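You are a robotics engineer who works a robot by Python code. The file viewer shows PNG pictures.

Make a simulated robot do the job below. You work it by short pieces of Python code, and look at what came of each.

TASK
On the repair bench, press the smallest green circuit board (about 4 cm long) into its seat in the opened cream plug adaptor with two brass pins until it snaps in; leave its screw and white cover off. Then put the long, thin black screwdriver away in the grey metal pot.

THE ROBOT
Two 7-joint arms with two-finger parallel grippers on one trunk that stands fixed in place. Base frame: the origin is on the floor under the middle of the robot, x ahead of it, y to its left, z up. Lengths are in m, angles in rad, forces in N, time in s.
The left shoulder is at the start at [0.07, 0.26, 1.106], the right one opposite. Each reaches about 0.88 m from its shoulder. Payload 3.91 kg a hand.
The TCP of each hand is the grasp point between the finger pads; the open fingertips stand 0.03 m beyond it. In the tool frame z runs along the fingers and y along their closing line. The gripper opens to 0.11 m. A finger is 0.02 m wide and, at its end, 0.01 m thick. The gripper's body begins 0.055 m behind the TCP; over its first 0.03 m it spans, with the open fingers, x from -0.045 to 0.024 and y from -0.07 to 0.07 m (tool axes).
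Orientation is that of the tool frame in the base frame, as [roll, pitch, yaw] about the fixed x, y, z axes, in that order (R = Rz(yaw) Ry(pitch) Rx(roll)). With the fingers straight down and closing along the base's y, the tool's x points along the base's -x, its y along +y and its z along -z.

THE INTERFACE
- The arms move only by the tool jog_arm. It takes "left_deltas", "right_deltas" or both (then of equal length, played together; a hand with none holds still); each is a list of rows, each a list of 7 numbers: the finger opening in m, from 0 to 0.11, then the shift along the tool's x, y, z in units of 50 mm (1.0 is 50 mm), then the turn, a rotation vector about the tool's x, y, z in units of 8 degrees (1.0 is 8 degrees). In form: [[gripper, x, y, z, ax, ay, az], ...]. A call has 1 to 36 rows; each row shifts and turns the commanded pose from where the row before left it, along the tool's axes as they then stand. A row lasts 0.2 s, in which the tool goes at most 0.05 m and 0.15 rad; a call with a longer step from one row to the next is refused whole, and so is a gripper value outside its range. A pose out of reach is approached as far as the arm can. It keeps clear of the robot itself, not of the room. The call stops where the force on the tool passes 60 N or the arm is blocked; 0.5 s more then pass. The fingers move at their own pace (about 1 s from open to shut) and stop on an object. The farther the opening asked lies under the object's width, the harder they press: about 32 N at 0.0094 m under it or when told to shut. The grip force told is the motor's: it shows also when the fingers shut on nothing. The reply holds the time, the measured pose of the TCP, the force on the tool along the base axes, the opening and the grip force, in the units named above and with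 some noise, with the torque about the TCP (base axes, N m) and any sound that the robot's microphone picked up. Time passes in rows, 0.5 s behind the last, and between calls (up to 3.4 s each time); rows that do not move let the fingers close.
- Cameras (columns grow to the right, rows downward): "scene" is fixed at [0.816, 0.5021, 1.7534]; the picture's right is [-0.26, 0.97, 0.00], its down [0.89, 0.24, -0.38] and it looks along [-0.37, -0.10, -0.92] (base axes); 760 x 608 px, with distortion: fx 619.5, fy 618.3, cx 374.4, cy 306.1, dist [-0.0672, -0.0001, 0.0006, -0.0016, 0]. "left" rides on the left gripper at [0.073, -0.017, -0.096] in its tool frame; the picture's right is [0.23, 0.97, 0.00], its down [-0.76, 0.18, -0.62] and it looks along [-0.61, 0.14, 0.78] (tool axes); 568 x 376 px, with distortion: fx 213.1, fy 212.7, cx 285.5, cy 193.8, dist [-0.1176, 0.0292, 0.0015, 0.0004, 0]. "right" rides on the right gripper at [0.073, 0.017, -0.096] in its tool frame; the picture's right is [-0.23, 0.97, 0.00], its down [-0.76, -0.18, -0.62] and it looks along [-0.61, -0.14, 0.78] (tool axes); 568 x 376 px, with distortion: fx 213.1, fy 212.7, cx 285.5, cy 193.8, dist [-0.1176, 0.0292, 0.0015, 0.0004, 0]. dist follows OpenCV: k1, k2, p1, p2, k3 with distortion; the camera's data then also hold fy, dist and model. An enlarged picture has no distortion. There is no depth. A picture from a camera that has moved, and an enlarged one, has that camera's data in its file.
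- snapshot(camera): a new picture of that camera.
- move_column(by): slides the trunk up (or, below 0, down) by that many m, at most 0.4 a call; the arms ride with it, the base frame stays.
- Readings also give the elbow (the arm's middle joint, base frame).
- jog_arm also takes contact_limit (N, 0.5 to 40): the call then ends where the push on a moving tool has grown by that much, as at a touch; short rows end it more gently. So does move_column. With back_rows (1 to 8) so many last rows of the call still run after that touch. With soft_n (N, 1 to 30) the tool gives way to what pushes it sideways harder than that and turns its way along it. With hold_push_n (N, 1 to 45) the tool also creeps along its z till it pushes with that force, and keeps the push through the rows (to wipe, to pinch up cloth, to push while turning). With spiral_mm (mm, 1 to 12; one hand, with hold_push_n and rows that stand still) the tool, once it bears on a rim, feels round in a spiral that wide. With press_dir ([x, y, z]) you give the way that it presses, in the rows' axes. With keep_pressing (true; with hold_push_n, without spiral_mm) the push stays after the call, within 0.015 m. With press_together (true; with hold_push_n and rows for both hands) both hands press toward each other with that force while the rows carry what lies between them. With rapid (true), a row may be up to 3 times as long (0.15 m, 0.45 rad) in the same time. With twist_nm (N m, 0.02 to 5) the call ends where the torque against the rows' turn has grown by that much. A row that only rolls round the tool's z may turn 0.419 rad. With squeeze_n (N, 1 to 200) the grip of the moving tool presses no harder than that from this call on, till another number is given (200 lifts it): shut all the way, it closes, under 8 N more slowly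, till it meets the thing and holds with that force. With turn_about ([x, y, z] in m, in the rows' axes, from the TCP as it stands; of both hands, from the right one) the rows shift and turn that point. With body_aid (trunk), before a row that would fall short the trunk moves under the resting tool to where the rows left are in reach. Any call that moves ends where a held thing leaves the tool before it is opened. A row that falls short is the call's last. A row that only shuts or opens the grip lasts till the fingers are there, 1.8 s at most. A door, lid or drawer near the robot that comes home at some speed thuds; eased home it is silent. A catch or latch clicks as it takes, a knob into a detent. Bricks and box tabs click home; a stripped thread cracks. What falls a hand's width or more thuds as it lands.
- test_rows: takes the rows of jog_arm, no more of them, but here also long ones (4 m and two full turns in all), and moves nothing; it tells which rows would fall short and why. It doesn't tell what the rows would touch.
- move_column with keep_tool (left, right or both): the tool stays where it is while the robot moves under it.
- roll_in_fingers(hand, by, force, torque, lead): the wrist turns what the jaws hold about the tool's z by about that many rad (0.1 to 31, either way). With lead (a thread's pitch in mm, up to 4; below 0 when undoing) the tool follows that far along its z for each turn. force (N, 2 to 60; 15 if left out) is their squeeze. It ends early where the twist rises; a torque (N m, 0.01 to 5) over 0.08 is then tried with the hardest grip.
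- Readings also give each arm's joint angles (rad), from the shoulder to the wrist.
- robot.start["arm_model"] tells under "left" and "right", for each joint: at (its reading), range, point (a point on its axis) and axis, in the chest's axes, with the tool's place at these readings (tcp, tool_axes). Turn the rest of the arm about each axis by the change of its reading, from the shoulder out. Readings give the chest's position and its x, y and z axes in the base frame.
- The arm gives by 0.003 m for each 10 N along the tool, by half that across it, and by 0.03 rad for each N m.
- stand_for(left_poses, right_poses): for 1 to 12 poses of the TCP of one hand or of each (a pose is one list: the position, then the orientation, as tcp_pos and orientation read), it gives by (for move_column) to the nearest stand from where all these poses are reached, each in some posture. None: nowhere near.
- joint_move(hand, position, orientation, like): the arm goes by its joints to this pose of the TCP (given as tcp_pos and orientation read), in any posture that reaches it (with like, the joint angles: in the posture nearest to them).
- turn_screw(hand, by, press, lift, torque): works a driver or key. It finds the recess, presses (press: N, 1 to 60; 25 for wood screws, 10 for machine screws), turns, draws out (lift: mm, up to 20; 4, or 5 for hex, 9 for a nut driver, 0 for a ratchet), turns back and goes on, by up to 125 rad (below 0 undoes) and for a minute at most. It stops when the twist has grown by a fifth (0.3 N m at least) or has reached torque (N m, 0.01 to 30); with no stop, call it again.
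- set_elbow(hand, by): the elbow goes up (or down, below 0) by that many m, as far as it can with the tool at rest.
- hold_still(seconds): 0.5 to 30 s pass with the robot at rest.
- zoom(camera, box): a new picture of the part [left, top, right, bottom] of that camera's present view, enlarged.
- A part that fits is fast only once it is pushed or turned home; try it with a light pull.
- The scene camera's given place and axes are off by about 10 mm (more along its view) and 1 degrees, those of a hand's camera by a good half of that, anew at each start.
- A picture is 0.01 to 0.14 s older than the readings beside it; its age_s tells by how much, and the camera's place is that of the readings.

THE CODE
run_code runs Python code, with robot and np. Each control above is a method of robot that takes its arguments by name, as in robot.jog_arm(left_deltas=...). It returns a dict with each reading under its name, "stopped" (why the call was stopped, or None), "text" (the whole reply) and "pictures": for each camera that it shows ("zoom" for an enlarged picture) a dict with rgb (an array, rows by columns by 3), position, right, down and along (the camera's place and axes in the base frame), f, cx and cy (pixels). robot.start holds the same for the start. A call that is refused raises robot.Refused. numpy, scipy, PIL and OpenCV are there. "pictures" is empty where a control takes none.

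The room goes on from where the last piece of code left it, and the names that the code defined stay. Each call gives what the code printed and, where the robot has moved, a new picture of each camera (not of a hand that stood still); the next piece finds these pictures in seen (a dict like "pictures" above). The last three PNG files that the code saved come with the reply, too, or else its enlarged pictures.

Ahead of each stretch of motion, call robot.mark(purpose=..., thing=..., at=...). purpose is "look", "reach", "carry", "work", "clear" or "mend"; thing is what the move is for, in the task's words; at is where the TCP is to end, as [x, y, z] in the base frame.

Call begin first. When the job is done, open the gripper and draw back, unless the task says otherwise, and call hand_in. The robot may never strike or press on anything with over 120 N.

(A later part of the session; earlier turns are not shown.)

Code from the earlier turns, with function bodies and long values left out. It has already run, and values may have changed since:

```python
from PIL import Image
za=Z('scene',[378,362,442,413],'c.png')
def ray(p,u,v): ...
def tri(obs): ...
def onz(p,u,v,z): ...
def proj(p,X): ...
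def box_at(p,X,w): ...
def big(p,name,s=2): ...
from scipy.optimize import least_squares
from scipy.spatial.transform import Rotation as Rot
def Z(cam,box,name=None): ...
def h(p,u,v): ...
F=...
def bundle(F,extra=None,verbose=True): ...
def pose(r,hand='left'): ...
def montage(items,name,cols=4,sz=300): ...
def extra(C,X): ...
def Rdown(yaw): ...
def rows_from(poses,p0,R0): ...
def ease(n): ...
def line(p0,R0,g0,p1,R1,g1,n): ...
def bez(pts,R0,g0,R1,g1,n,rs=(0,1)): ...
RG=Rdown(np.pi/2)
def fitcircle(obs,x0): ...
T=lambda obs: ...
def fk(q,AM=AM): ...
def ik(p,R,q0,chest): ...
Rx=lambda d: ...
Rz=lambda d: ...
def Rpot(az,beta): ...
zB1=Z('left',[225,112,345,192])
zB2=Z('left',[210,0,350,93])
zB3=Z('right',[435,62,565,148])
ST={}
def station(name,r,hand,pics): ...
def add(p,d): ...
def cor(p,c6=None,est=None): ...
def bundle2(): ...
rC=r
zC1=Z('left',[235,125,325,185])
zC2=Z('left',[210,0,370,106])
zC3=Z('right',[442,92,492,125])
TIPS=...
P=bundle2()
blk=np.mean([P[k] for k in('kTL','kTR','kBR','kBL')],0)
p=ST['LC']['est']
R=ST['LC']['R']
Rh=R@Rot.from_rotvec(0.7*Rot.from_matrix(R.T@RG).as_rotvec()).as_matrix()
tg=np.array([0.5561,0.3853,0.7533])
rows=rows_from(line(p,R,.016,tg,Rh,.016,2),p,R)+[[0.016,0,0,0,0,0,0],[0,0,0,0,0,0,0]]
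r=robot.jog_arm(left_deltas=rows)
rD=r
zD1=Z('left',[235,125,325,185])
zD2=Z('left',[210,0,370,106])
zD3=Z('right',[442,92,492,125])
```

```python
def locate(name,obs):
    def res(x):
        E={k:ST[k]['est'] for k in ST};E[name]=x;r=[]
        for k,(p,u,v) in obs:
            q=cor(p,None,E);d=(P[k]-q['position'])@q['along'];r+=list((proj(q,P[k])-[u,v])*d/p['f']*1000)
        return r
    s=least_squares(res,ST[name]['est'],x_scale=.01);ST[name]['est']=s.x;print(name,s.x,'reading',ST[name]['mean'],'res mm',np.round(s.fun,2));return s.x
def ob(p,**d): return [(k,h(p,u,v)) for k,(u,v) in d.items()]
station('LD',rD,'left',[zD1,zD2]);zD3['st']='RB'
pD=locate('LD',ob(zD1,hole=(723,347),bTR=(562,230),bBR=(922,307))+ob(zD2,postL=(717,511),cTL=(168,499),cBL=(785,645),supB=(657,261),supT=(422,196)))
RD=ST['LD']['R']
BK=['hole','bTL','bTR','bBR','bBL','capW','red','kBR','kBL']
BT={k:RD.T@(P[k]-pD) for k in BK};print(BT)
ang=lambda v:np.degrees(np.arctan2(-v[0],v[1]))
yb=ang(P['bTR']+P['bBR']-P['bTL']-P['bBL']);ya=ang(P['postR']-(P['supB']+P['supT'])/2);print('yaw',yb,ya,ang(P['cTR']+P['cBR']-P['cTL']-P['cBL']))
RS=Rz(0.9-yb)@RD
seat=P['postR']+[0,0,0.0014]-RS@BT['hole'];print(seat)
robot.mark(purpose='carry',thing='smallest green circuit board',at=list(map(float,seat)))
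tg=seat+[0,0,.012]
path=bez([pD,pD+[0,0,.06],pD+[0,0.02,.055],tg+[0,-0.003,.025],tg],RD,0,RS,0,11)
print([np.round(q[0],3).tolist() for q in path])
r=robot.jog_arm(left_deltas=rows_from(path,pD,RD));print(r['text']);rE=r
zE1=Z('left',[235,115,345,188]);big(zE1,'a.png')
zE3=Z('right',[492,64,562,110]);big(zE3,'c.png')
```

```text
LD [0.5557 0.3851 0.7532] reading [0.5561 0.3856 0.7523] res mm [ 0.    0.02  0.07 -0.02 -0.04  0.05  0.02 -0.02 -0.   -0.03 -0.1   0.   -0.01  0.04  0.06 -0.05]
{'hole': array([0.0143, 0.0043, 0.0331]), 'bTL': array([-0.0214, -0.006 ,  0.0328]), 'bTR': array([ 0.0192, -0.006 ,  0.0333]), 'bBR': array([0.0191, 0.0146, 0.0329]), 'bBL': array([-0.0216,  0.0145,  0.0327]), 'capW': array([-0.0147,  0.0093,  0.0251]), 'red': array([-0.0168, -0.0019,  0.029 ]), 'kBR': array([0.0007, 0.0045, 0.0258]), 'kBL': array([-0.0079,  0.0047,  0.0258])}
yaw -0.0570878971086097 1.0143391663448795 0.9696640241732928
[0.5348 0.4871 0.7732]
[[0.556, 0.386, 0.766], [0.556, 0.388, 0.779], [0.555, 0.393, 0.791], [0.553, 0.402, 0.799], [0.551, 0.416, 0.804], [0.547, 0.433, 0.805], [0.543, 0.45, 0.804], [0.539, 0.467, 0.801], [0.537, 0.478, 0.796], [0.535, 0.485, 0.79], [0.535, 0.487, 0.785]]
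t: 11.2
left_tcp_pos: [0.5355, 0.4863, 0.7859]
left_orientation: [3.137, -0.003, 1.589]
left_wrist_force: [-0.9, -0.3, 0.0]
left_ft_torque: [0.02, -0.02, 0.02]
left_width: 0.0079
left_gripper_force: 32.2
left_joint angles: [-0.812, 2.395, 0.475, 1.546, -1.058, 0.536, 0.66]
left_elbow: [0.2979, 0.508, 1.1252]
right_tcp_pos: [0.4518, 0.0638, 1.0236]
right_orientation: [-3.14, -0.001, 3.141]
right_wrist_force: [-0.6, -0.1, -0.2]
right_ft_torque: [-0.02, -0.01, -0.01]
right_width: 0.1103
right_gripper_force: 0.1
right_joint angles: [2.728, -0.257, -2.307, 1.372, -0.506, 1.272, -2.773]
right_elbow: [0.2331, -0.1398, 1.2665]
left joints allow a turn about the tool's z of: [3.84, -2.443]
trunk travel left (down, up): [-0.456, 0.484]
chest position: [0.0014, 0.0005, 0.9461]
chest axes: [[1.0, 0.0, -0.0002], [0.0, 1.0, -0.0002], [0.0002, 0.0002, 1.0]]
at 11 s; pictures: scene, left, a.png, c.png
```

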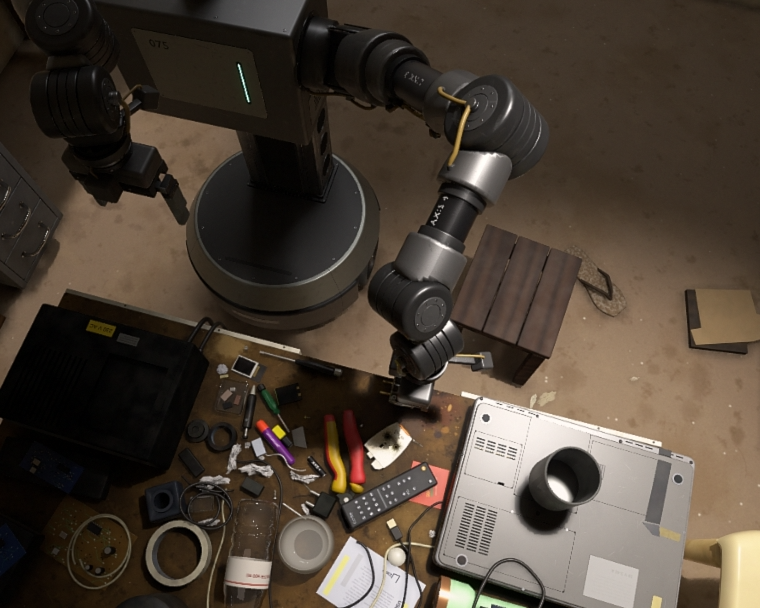

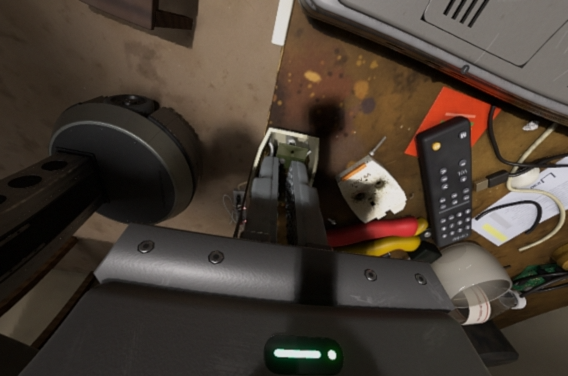

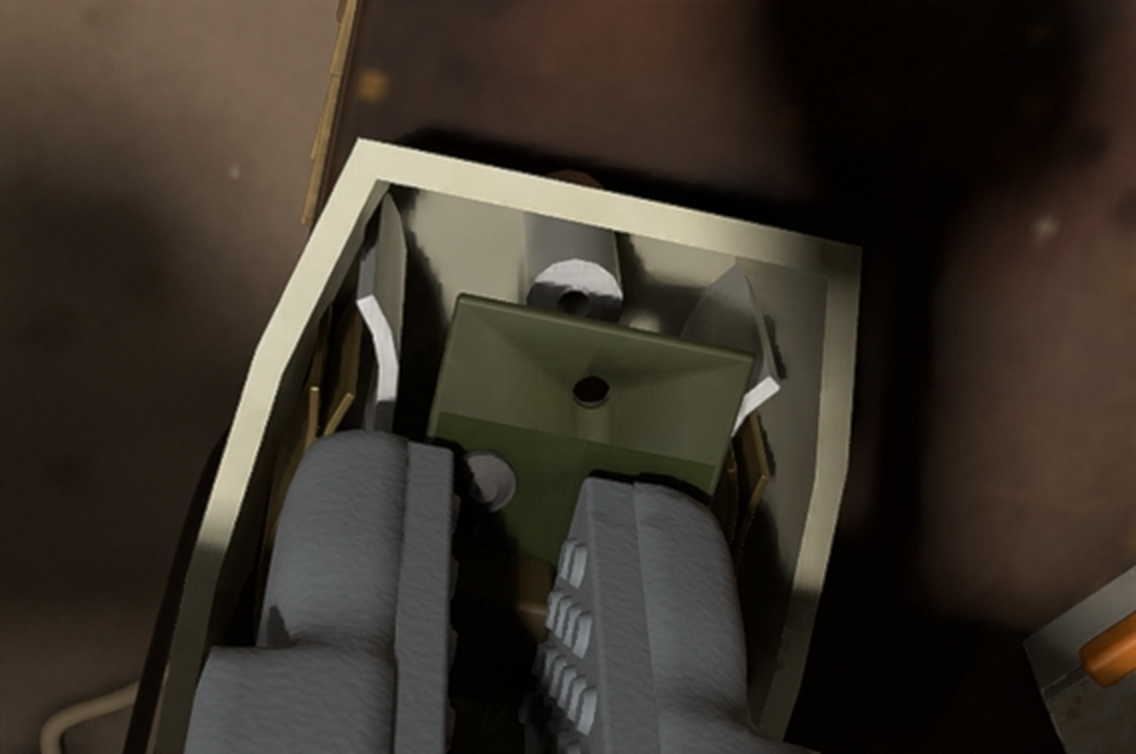

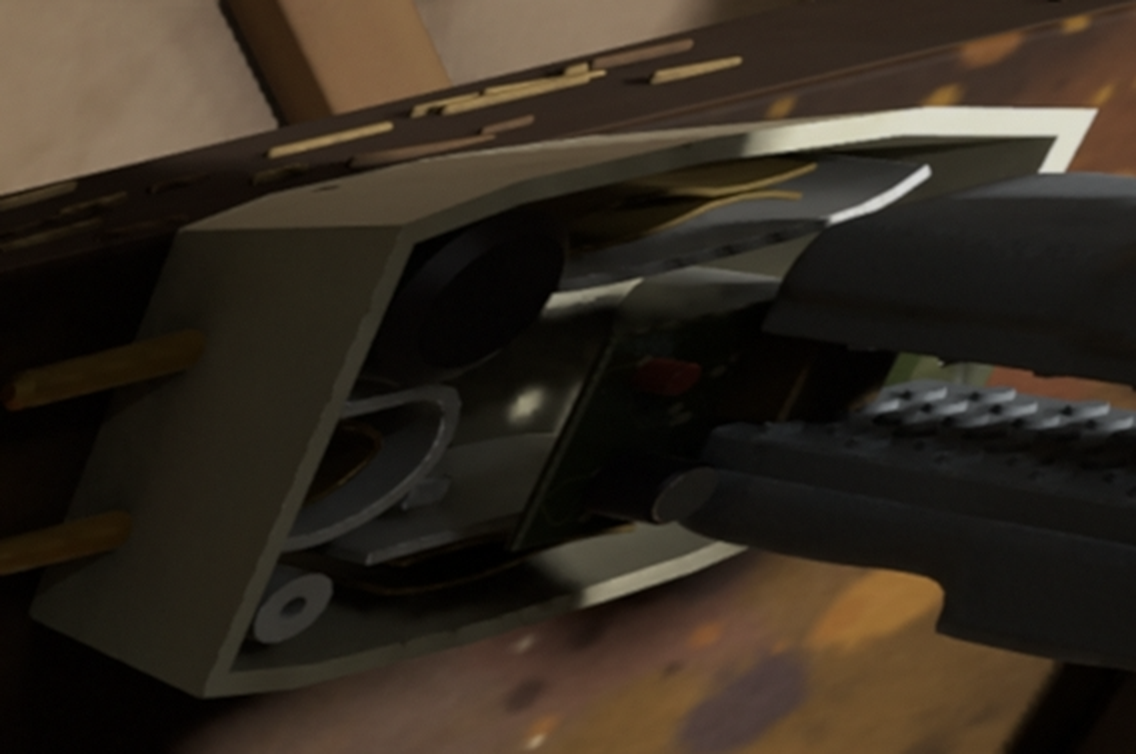

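```python
station('LE',rE,'left',[zE1]);zE3['st']='RB'
pE=locate('LE',ob(zE1,postR=(575,302),cTR=(359,138),cBR=(862,247),ribT1=(365,299),ribB1=(775,382)))
RE=ST['LE']['R']
for k,uv in dict(hole=(591,391),bTR=(458,294),bBR=(756,356)).items(): print(k,uv,2*proj(cor(zE1),pE+RE@BT[k])+.5,pE+RE@BT[k])
for k,uv in dict(bBL=(513,551),capW=(688,495),red=(680,378)).items(): print(k,uv,2*proj(cor(zE3),pE+RE@BT[k])+.5,pE+RE@BT[k])
for k,uv in dict(postL=(293,608),cTL=(401,228),cBL=(203,697),cTR=(1097,108)).items(): print(k,uv,2*proj(cor(zE3),P[k])+.5)
print(P['postR'],'mm/px right',0.56/zE3['f']/2*1000)
```

```text
LE [0.5353 0.4871 0.7858] reading [0.5349 0.4862 0.7851] res mm [-0.03  0.23 -0.01 -0.05  0.03 -0.12  0.07 -0.07 -0.06  0.  ]
hole (591, 391) [589.1884 393.0279] [0.5395 0.5016 0.7528]
bTR (458, 294) [458.2316 297.0684] [0.5291 0.5064 0.7525]
bBR (756, 356) [751.1311 360.3331] [0.5497 0.5066 0.753 ]
bBL (513, 551) [516.0417 545.7364] [0.5503 0.4659 0.7531]
capW (688, 495) [686.8477 490.5515] [0.5449 0.4727 0.7607]
red (680, 378) [682.5413 374.1361] [0.5339 0.4704 0.7568]
postL (293, 608) [292.9152 605.2693]
cTL (401, 228) [404.0421 221.7405]
cBL (203, 697) [198.372  695.9692]
cTR (1097, 108) [1098.2545  106.1522]
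[0.5389 0.5017 0.7388] mm/px right 0.1878690284487386
at 11 s; pictures: none, as the robot has not moved
```

```python
def shift(d,R,g,n=1): return [[g,*map(float,R.T@np.array(d)/0.05/n),0,0,0]]*n
def brief(r):
    print('\n'.join(l for l in r['text'].split('\n') if not l.startswith(('right_','chest','trunk'))))
def bigg(p,name,g=0.6):
    a=(255*(p['rgb']/255.)**g).astype(np.uint8);im=Image.fromarray(a);im.resize((im.width*2,im.height*2),Image.LANCZOS).save(name)
r=robot.jog_arm(left_deltas=shift([-0.0006,0.0002,-0.004],RE,0)+shift([0,0,-0.0035],RE,0,2),contact_limit=4);brief(r);rF=r
zF1=Z('left',[235,115,345,188]);bigg(zF1,'a.png')
zF3=Z('right',[492,64,562,110]);bigg(zF3,'c.png')
```

```text
t: 12.2
left_tcp_pos: [0.5337, 0.4872, 0.7771]
left_orientation: [3.137, -0.001, 1.589]
left_wrist_force: [-0.5, 0.5, 1.0]
left_ft_torque: [-0.02, -0.01, -0.02]
left_width: 0.0079
left_gripper_force: 32.8
left_joint angles: [-0.824, 2.388, 0.473, 1.553, -1.045, 0.522, 0.665]
left_elbow: [0.2987, 0.5087, 1.1218]
left joints allow a turn about the tool's z of: [3.84, -2.443]
at 12 s; pictures: scene, left, a.png, c.png
```

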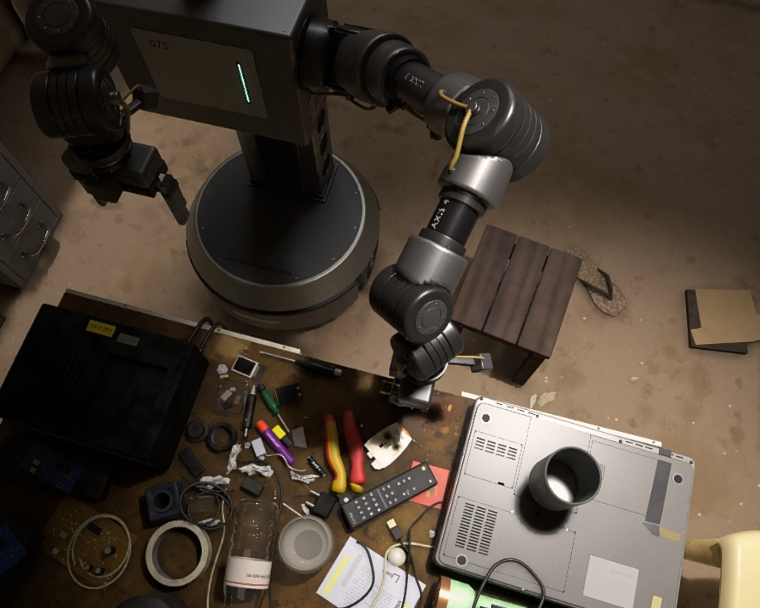

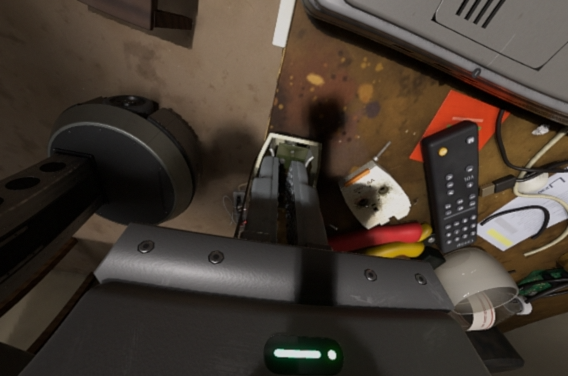

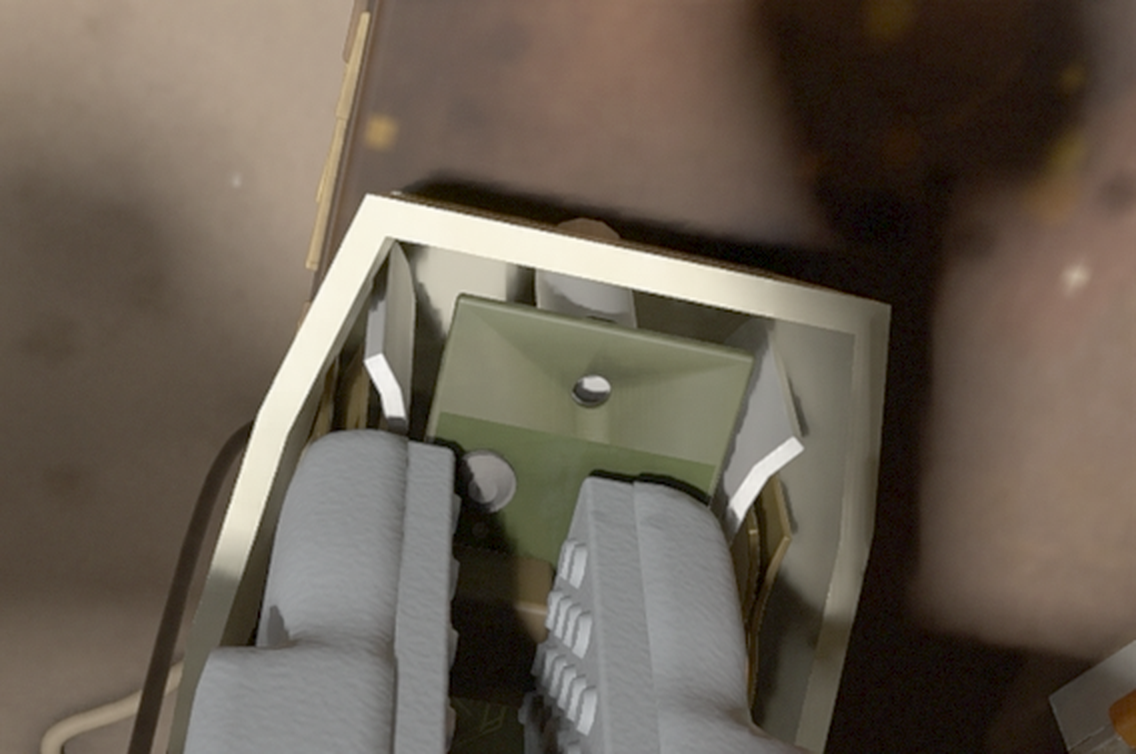

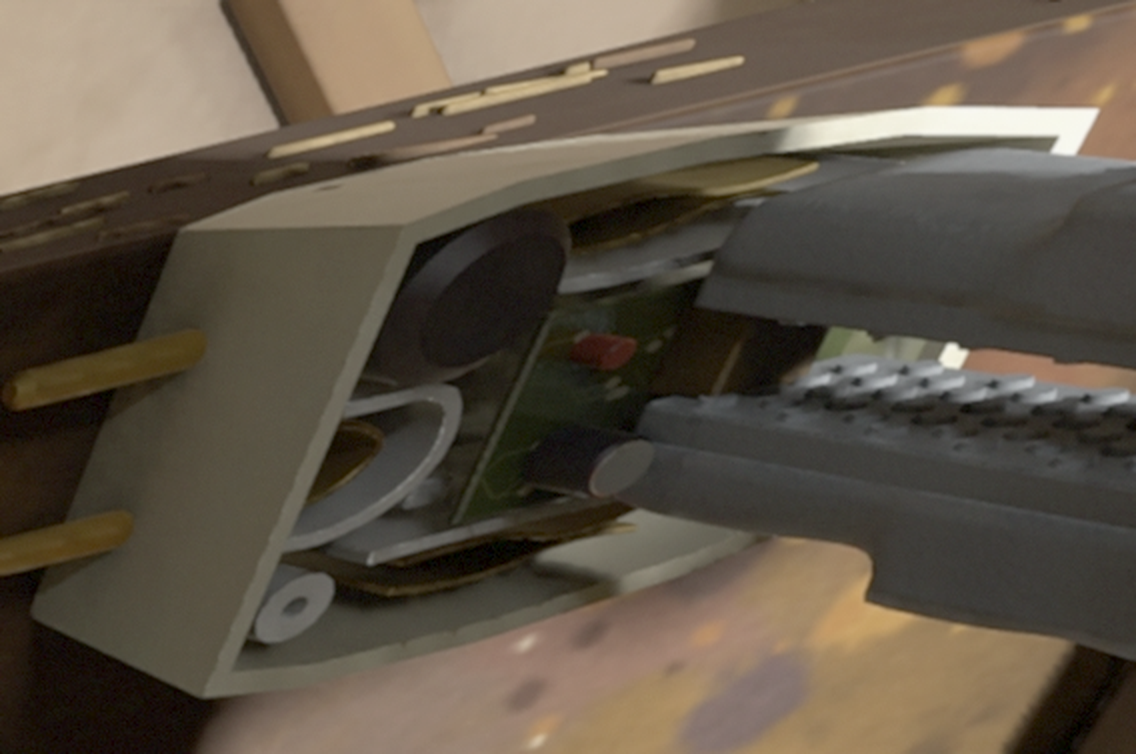

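```python
station('LF',rF,'left',[zF1]);zF3['st']='RB'
pF=locate('LF',ob(zF1,cTR=(366,194),cBR=(891,306),ribT1=(373,359),ribB1=(798,443)))
RF=ST['LF']['R']
for k,uv in dict(hole=(591,391)).items(): print(k,uv,2*proj(cor(zF1),pF+RF@BT[k])+.5,pF+RF@BT[k])
for k,uv in dict(bBL=(456,523),bTL=(553,315),capW=(622,468),red=(620,352)).items(): print(k,uv,2*proj(cor(zF3),pF+RF@BT[k])+.5,pF+RF@BT[k])
print(P['postR'])
```

```text
LF [0.5343 0.4874 0.7776] reading [0.534  0.487  0.7772] res mm [ 0.02  0.01  0.01 -0.04  0.01 -0.06 -0.03  0.09]
hole (591, 391) [588.6685 396.9754] [0.5386 0.5019 0.7445]
bBL (456, 523) [450.7179 520.2696] [0.5494 0.4662 0.7449]
bTL (553, 315) [544.7413 314.0763] [0.5288 0.4659 0.7447]
capW (622, 468) [616.4221 465.2175] [0.544  0.4729 0.7525]
red (620, 352) [611.4221 350.6886] [0.5329 0.4707 0.7486]
[0.5389 0.5017 0.7388]
at 12 s; pictures: none, as the robot has not moved
```

```python
robot.mark(purpose='work',thing='smallest green circuit board',at=[0.5345,0.4872,0.773])
r=robot.jog_arm(left_deltas=shift([0.0002,-0.0002,-0.002],RF,0)+shift([0,0,-0.004],RF,0,4),contact_limit=4);brief(r);rG=r
zG1=Z('left',[235,115,345,188]);bigg(zG1,'a.png')
zG3=Z('right',[492,64,562,110]);bigg(zG3,'c.png')
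```

```text
t: 13.3
left_tcp_pos: [0.5354, 0.4866, 0.7743]
left_orientation: [3.137, -0.001, 1.589]
left_wrist_force: [0.1, -0.3, 1.2]
left_ft_torque: [-0.02, 0.03, 0.01]
left_width: 0.0079
left_gripper_force: 31.5
left_joint angles: [-0.834, 2.386, 0.475, 1.553, -1.038, 0.517, 0.67]
left_elbow: [0.2986, 0.5101, 1.1181]
left joints allow a turn about the tool's z of: [3.84, -2.443]
at 13 s; pictures: scene, left, a.png, c.png
```

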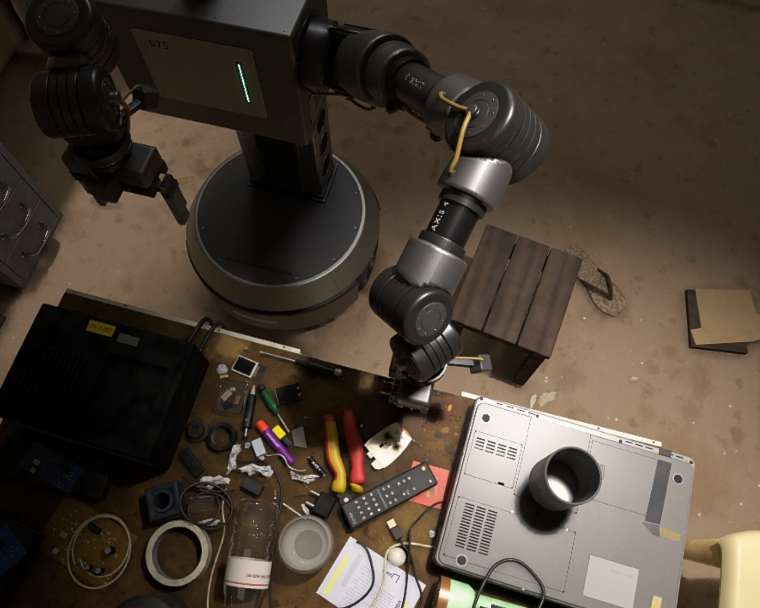

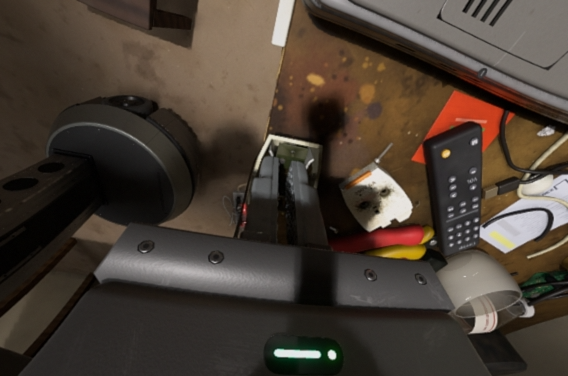

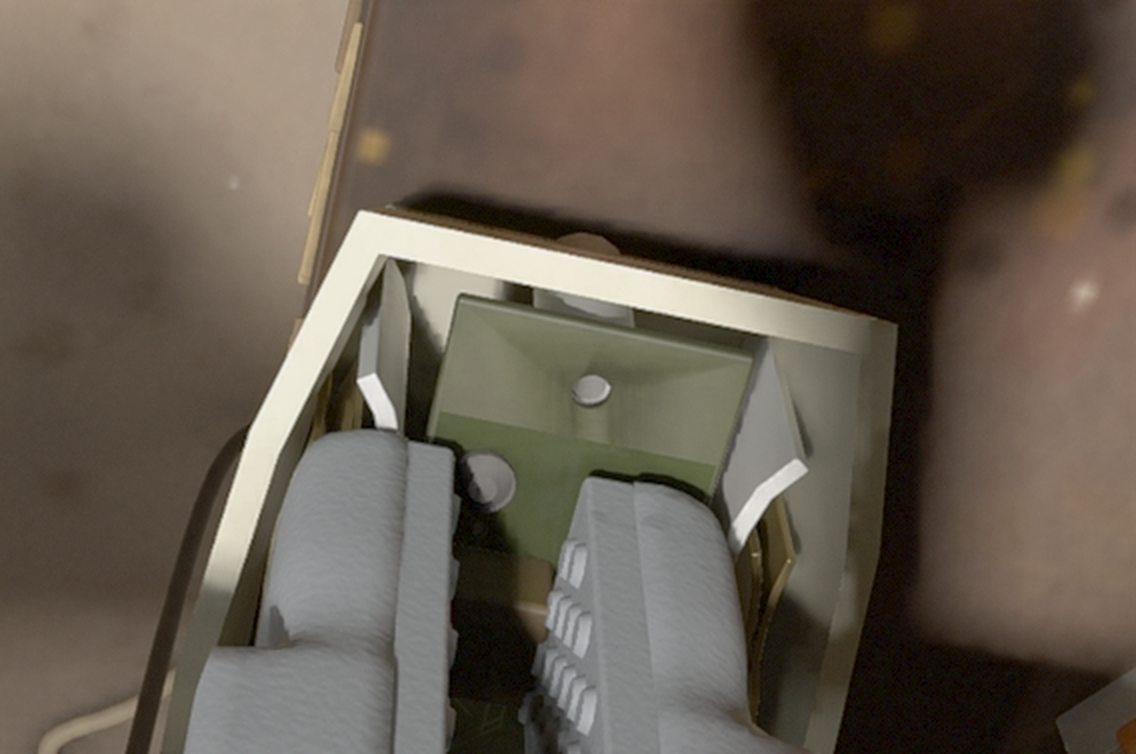

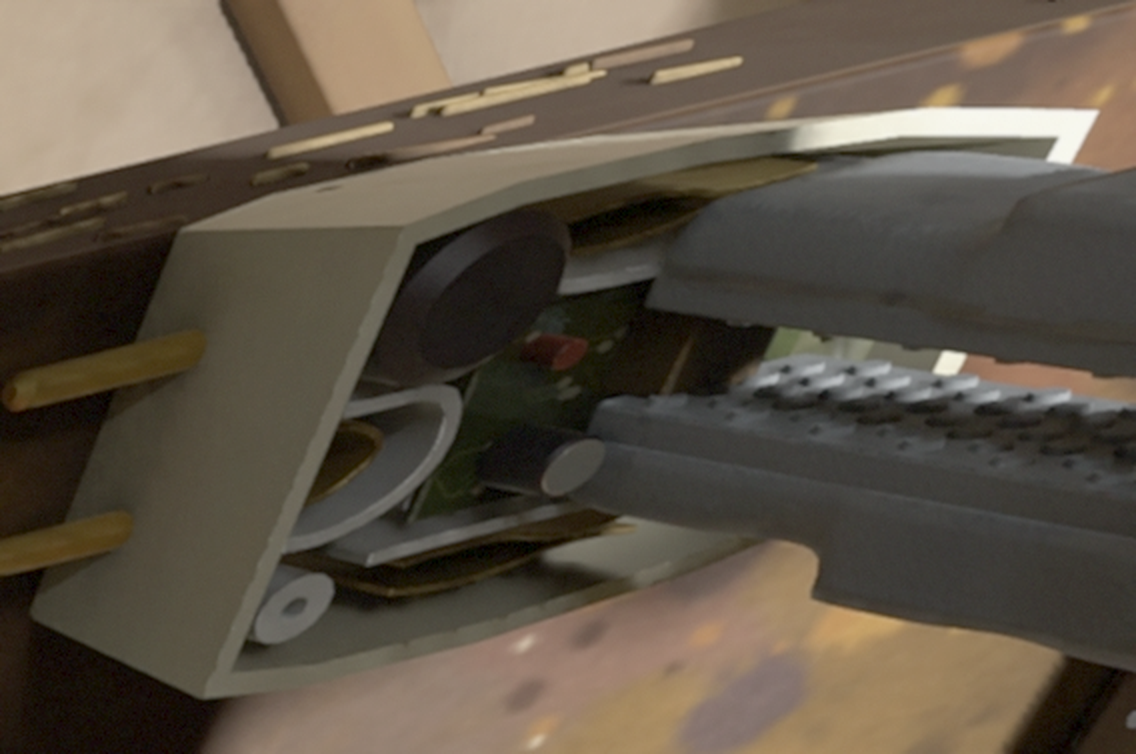

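```python
station('LG',rG,'left',[zG1]);zG3['st']='RB'
pG=locate('LG',ob(zG1,cTR=(359,210),cBR=(898,324),ribT1=(367,378),ribB1=(803,465)))
RGm=ST['LG']['R']
for k,uv in dict(hole=(591,391)).items(): print(k,uv,2*proj(cor(zG1),pG+RGm@BT[k])+.5,pG+RGm@BT[k])
for k,uv in dict(bBL=(408,521),capW=(573,467),red=(571,352)).items(): print(k,uv,2*proj(cor(zG3),pG+RGm@BT[k])+.5,pG+RGm@BT[k])
print(P['postR'],2*proj(cor(zG1),P['postR'])+.5, onz(cor(zG1),*h(zG1,591,390)[1:],(pG+RGm@BT['hole'])[2]))
zG2=Z('left',[278,143,308,163]);bigg(zG2,'a.png')
```

```text
LG [0.5348 0.4868 0.7733] reading [0.535  0.4863 0.7729] res mm [ 0.03 -0.    0.04  0.01 -0.01 -0.05 -0.05  0.04]
hole (591, 391) [589.2532 397.8406] [0.539  0.5013 0.7403]
bBL (408, 521) [403.1886 518.4317] [0.5498 0.4656 0.7407]
capW (573, 467) [565.4671 463.9759] [0.5444 0.4723 0.7482]
red (571, 352) [560.0135 350.7959] [0.5334 0.4701 0.7443]
[0.5389 0.5017 0.7388] [589.3626 382.8536] [0.539  0.5019 0.7403]
at 13 s; pictures: a.png
```

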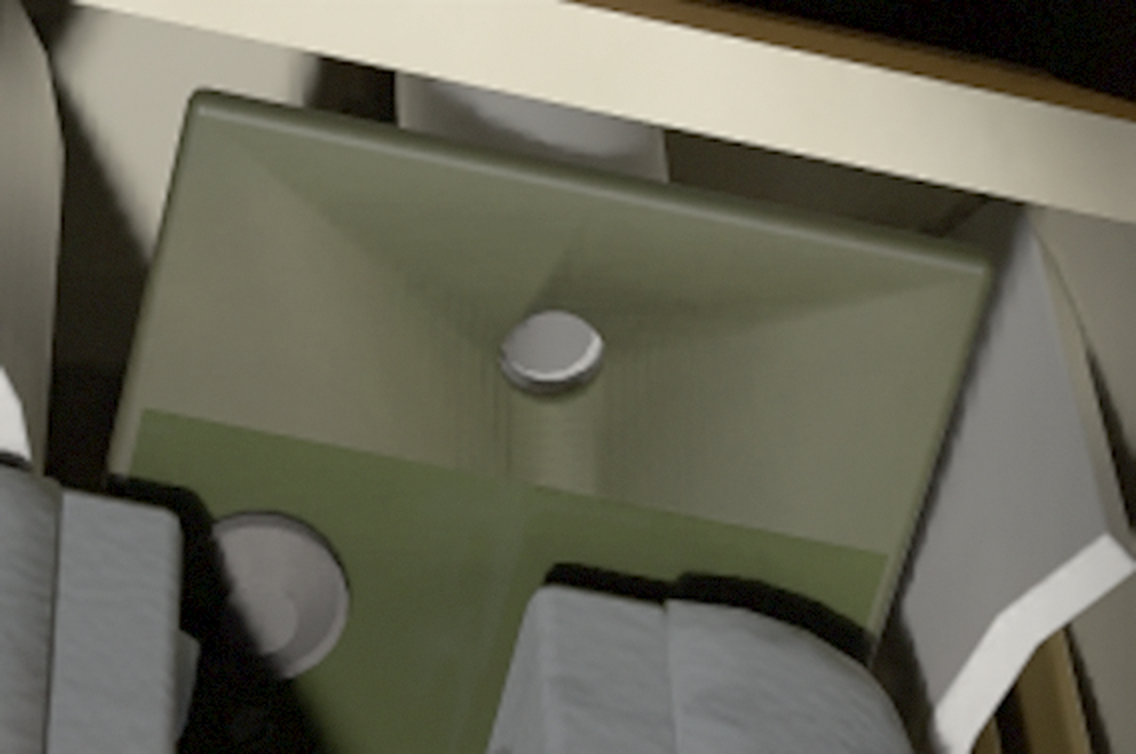

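```python
r=robot.jog_arm(left_deltas=shift([0,0,-0.0045],RGm,0,6),contact_limit=14);brief(r);rH=r
zH1=Z('left',[235,115,345,188]);bigg(zH1,'a.png')
zH2=Z('left',[278,143,308,163]);bigg(zH2,'b.png')
zH3=Z('right',[492,64,562,110]);bigg(zH3,'c.png')
```

```text
t: 14.7
left_tcp_pos: [0.535, 0.4862, 0.7741]
left_orientation: [3.135, -0.003, 1.589]
left_wrist_force: [0.3, 1.8, 10.3]
left_ft_torque: [-0.03, 0.08, 0.0]
left_width: 0.0079
left_gripper_force: 31.2
left_joint angles: [-0.836, 2.386, 0.475, 1.553, -1.037, 0.515, 0.67]
left_elbow: [0.2986, 0.5101, 1.1181]
left joints allow a turn about the tool's z of: [3.84, -2.443]
at 15 s; pictures: scene, a.png, b.png, c.png
```

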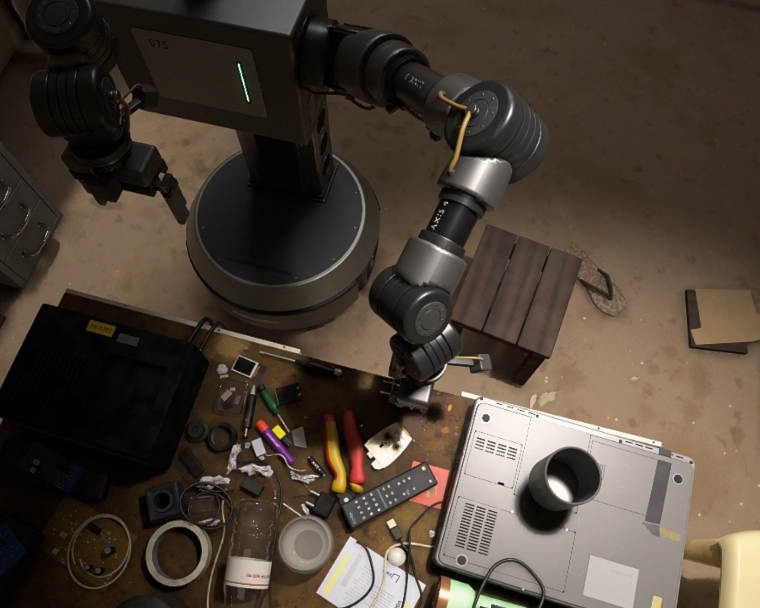

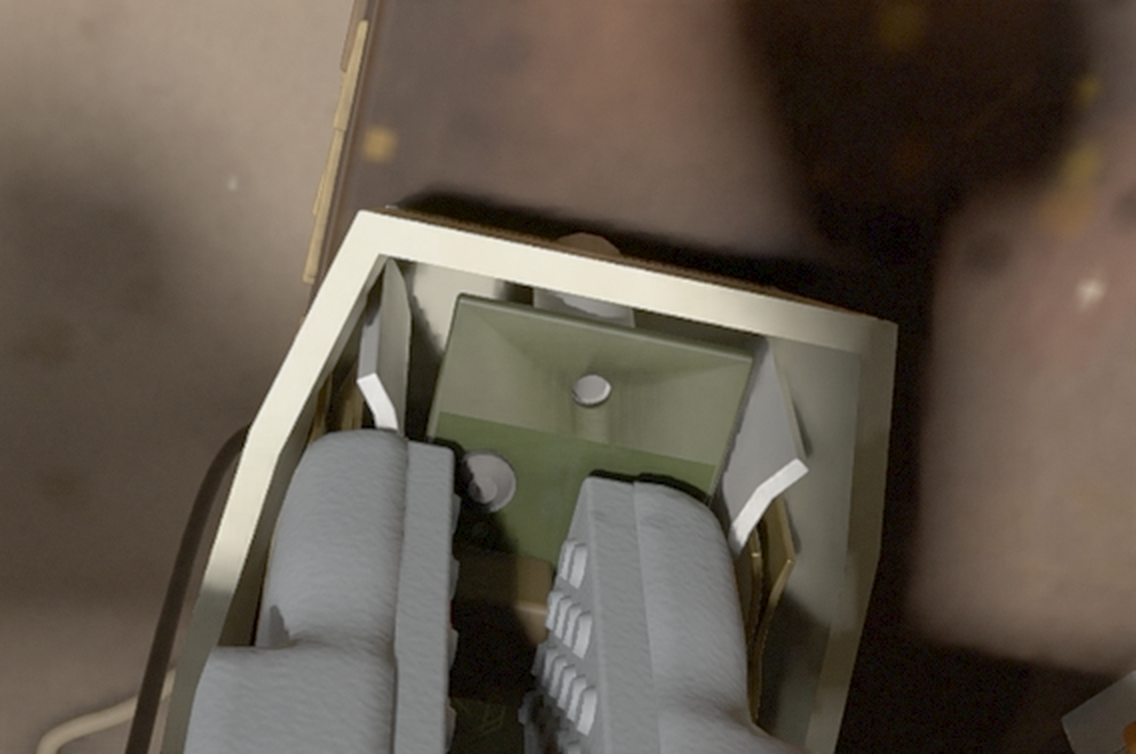

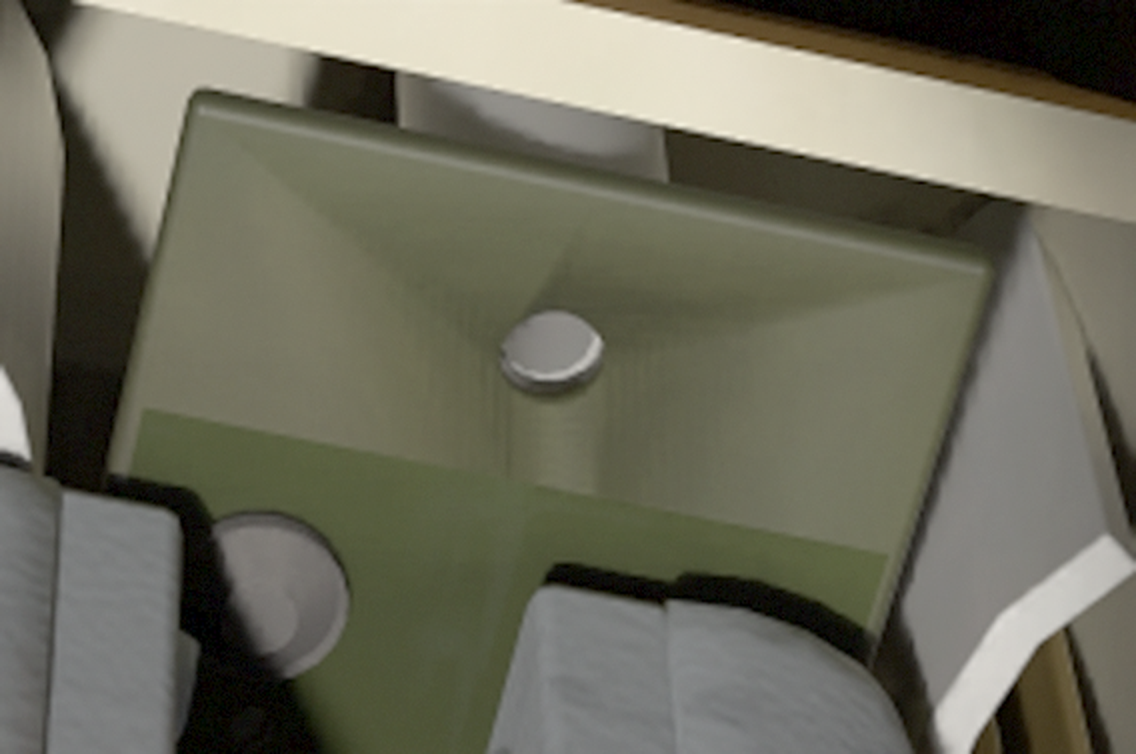

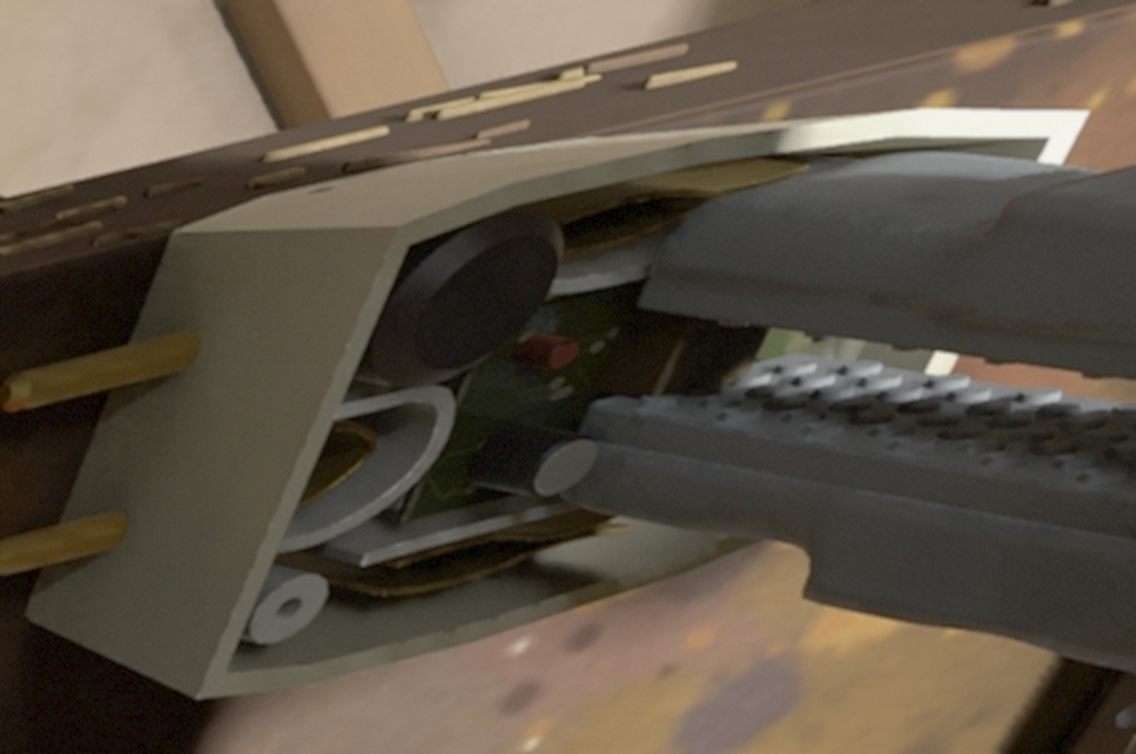

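```python
print([k for k in rH if not k.startswith(('left_','right_'))])
def cop(n=4):
    Fs=[];Ts=[]
    for i in range(n):
        r=robot.hold_still(seconds=0.5);Fs.append(r.get('left_mean force',r['left_wrist_force']));Ts.append(r['left_ft_torque'])
        if i==0: brief(r)
    f=np.mean(Fs,0);t=np.mean(Ts,0);print(Fs,Ts);z=-0.033
    print('F',f,'T',t,'cop mm',1000*(z*f[0]-t[1])/f[2],1000*(t[0]+z*f[1])/f[2])
cop(3)
zH4=Z('right',[520,74,542,89]);bigg(zH4,'a.png',0.5)
zH5=Z('left',[262,148,284,163]);bigg(zH5,'b.png',0.6)
```

```text
['stopped', 'text', 't', "left joints allow a turn about the tool's z of", 'trunk travel left (down, up)', 'chest position', 'chest axes', 'pictures']
t: 15.2
left_tcp_pos: [0.535, 0.4862, 0.7741]
left_orientation: [3.135, -0.003, 1.589]
left_wrist_force: [-0.2, 2.0, 10.4]
left_mean force: [0.03, 1.44, 10.84]
left_ft_torque: [-0.04, 0.09, 0.0]
left_width: 0.0079
left_gripper_force: 31.5
left_joint angles: [-0.836, 2.386, 0.475, 1.553, -1.037, 0.515, 0.67]
left_elbow: [0.2986, 0.5101, 1.1181]
[[0.03, 1.44, 10.84], [-0.77, 1.37, 10.27], [-0.6, 1.06, 10.77]] [[-0.04, 0.09, 0.0], [0.01, 0.1, 0.02], [0.0, 0.13, 0.0]]
F [-0.4467  1.29   10.6267] T [-0.01    0.1067  0.0067] cop mm -8.65056461731493 -4.946988707653702
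at 16 s; pictures: scene, a.png, b.png
```

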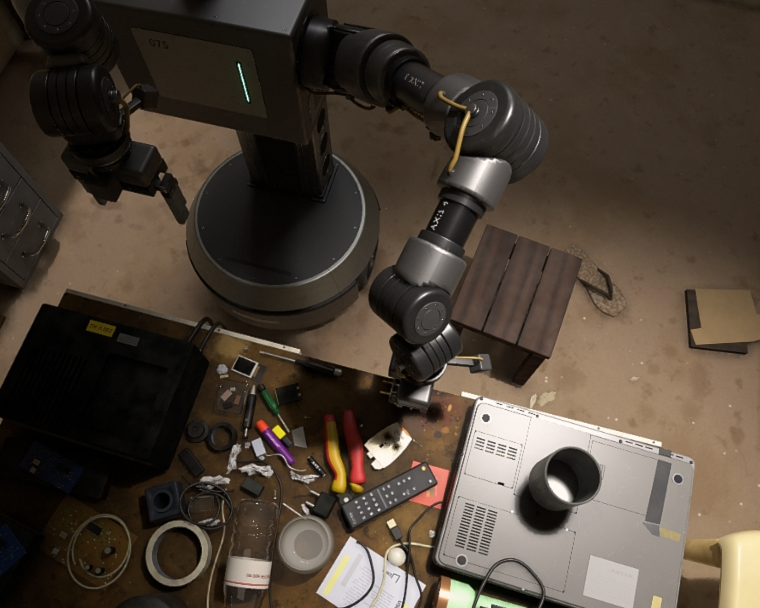

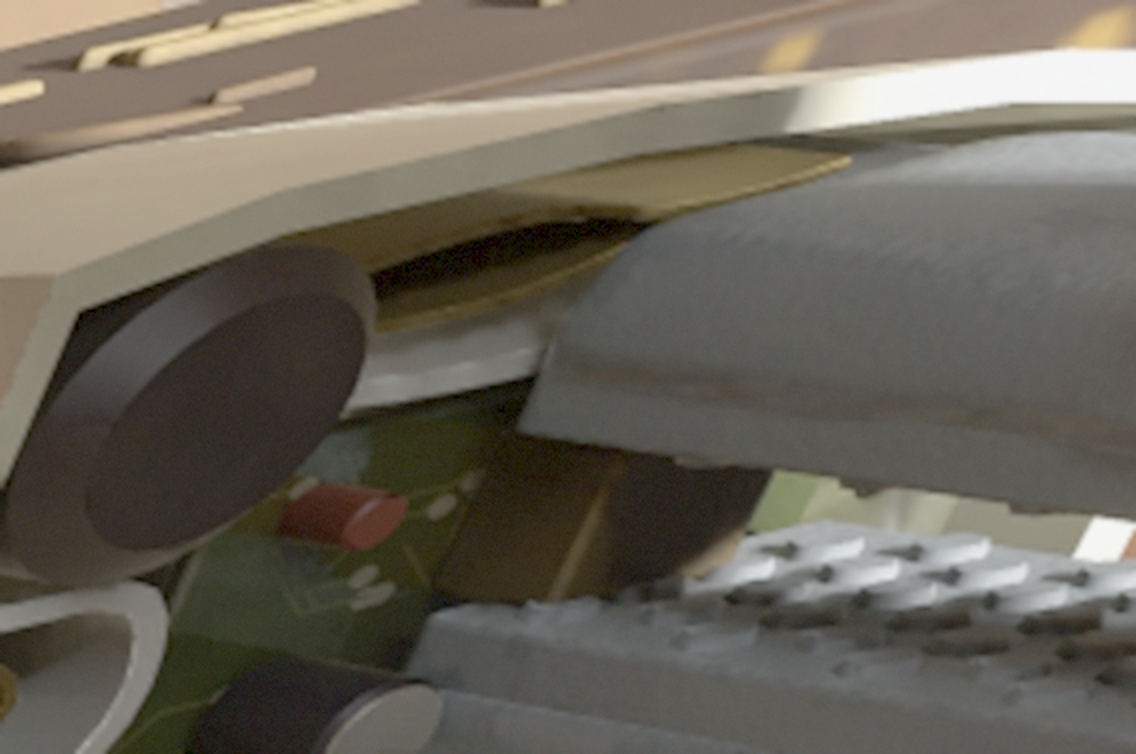

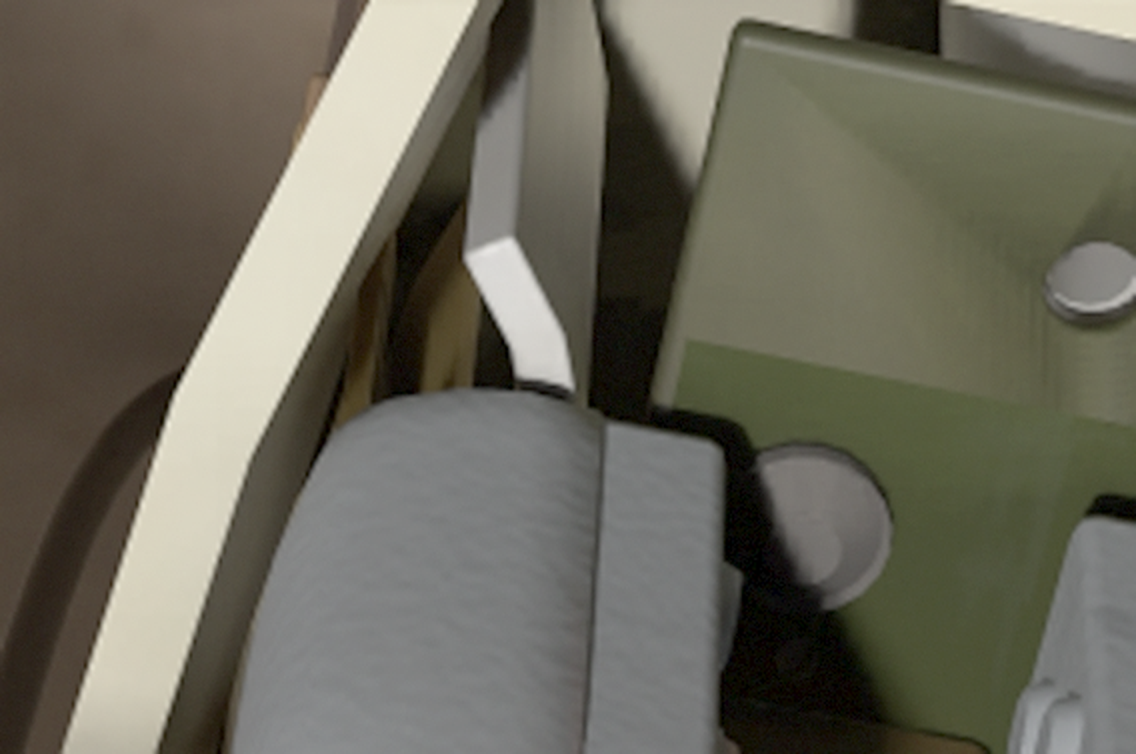

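```python
robot.mark(purpose='mend',thing='smallest green circuit board',at=[0.5348,0.4868,0.7743])
rows=shift([0,0,0.0048],RGm,0,2)+[[0.012,0,0,0,0,0,0]]+shift([0,0,0.0012],RGm,0.012)
r=robot.jog_arm(left_deltas=rows);brief(r);rI=r
zI1=Z('left',[235,115,345,188]);bigg(zI1,'a.png')
zI2=Z('left',[278,143,308,163]);bigg(zI2,'b.png')
zI3=Z('right',[492,64,562,110]);bigg(zI3,'c.png')
```

```text
t: 17.5
left_tcp_pos: [0.5349, 0.4868, 0.774]
left_orientation: [3.137, -0.001, 1.589]
left_wrist_force: [-0.4, -0.4, -0.5]
left_ft_torque: [0.0, -0.03, 0.02]
left_width: 0.0119
left_gripper_force: 0.0
left_joint angles: [-0.831, 2.388, 0.475, 1.555, -1.038, 0.517, 0.67]
left_elbow: [0.2991, 0.5105, 1.1156]
left joints allow a turn about the tool's z of: [3.84, -2.443]
at 18 s; pictures: scene, left, a.png, b.png, c.png
```

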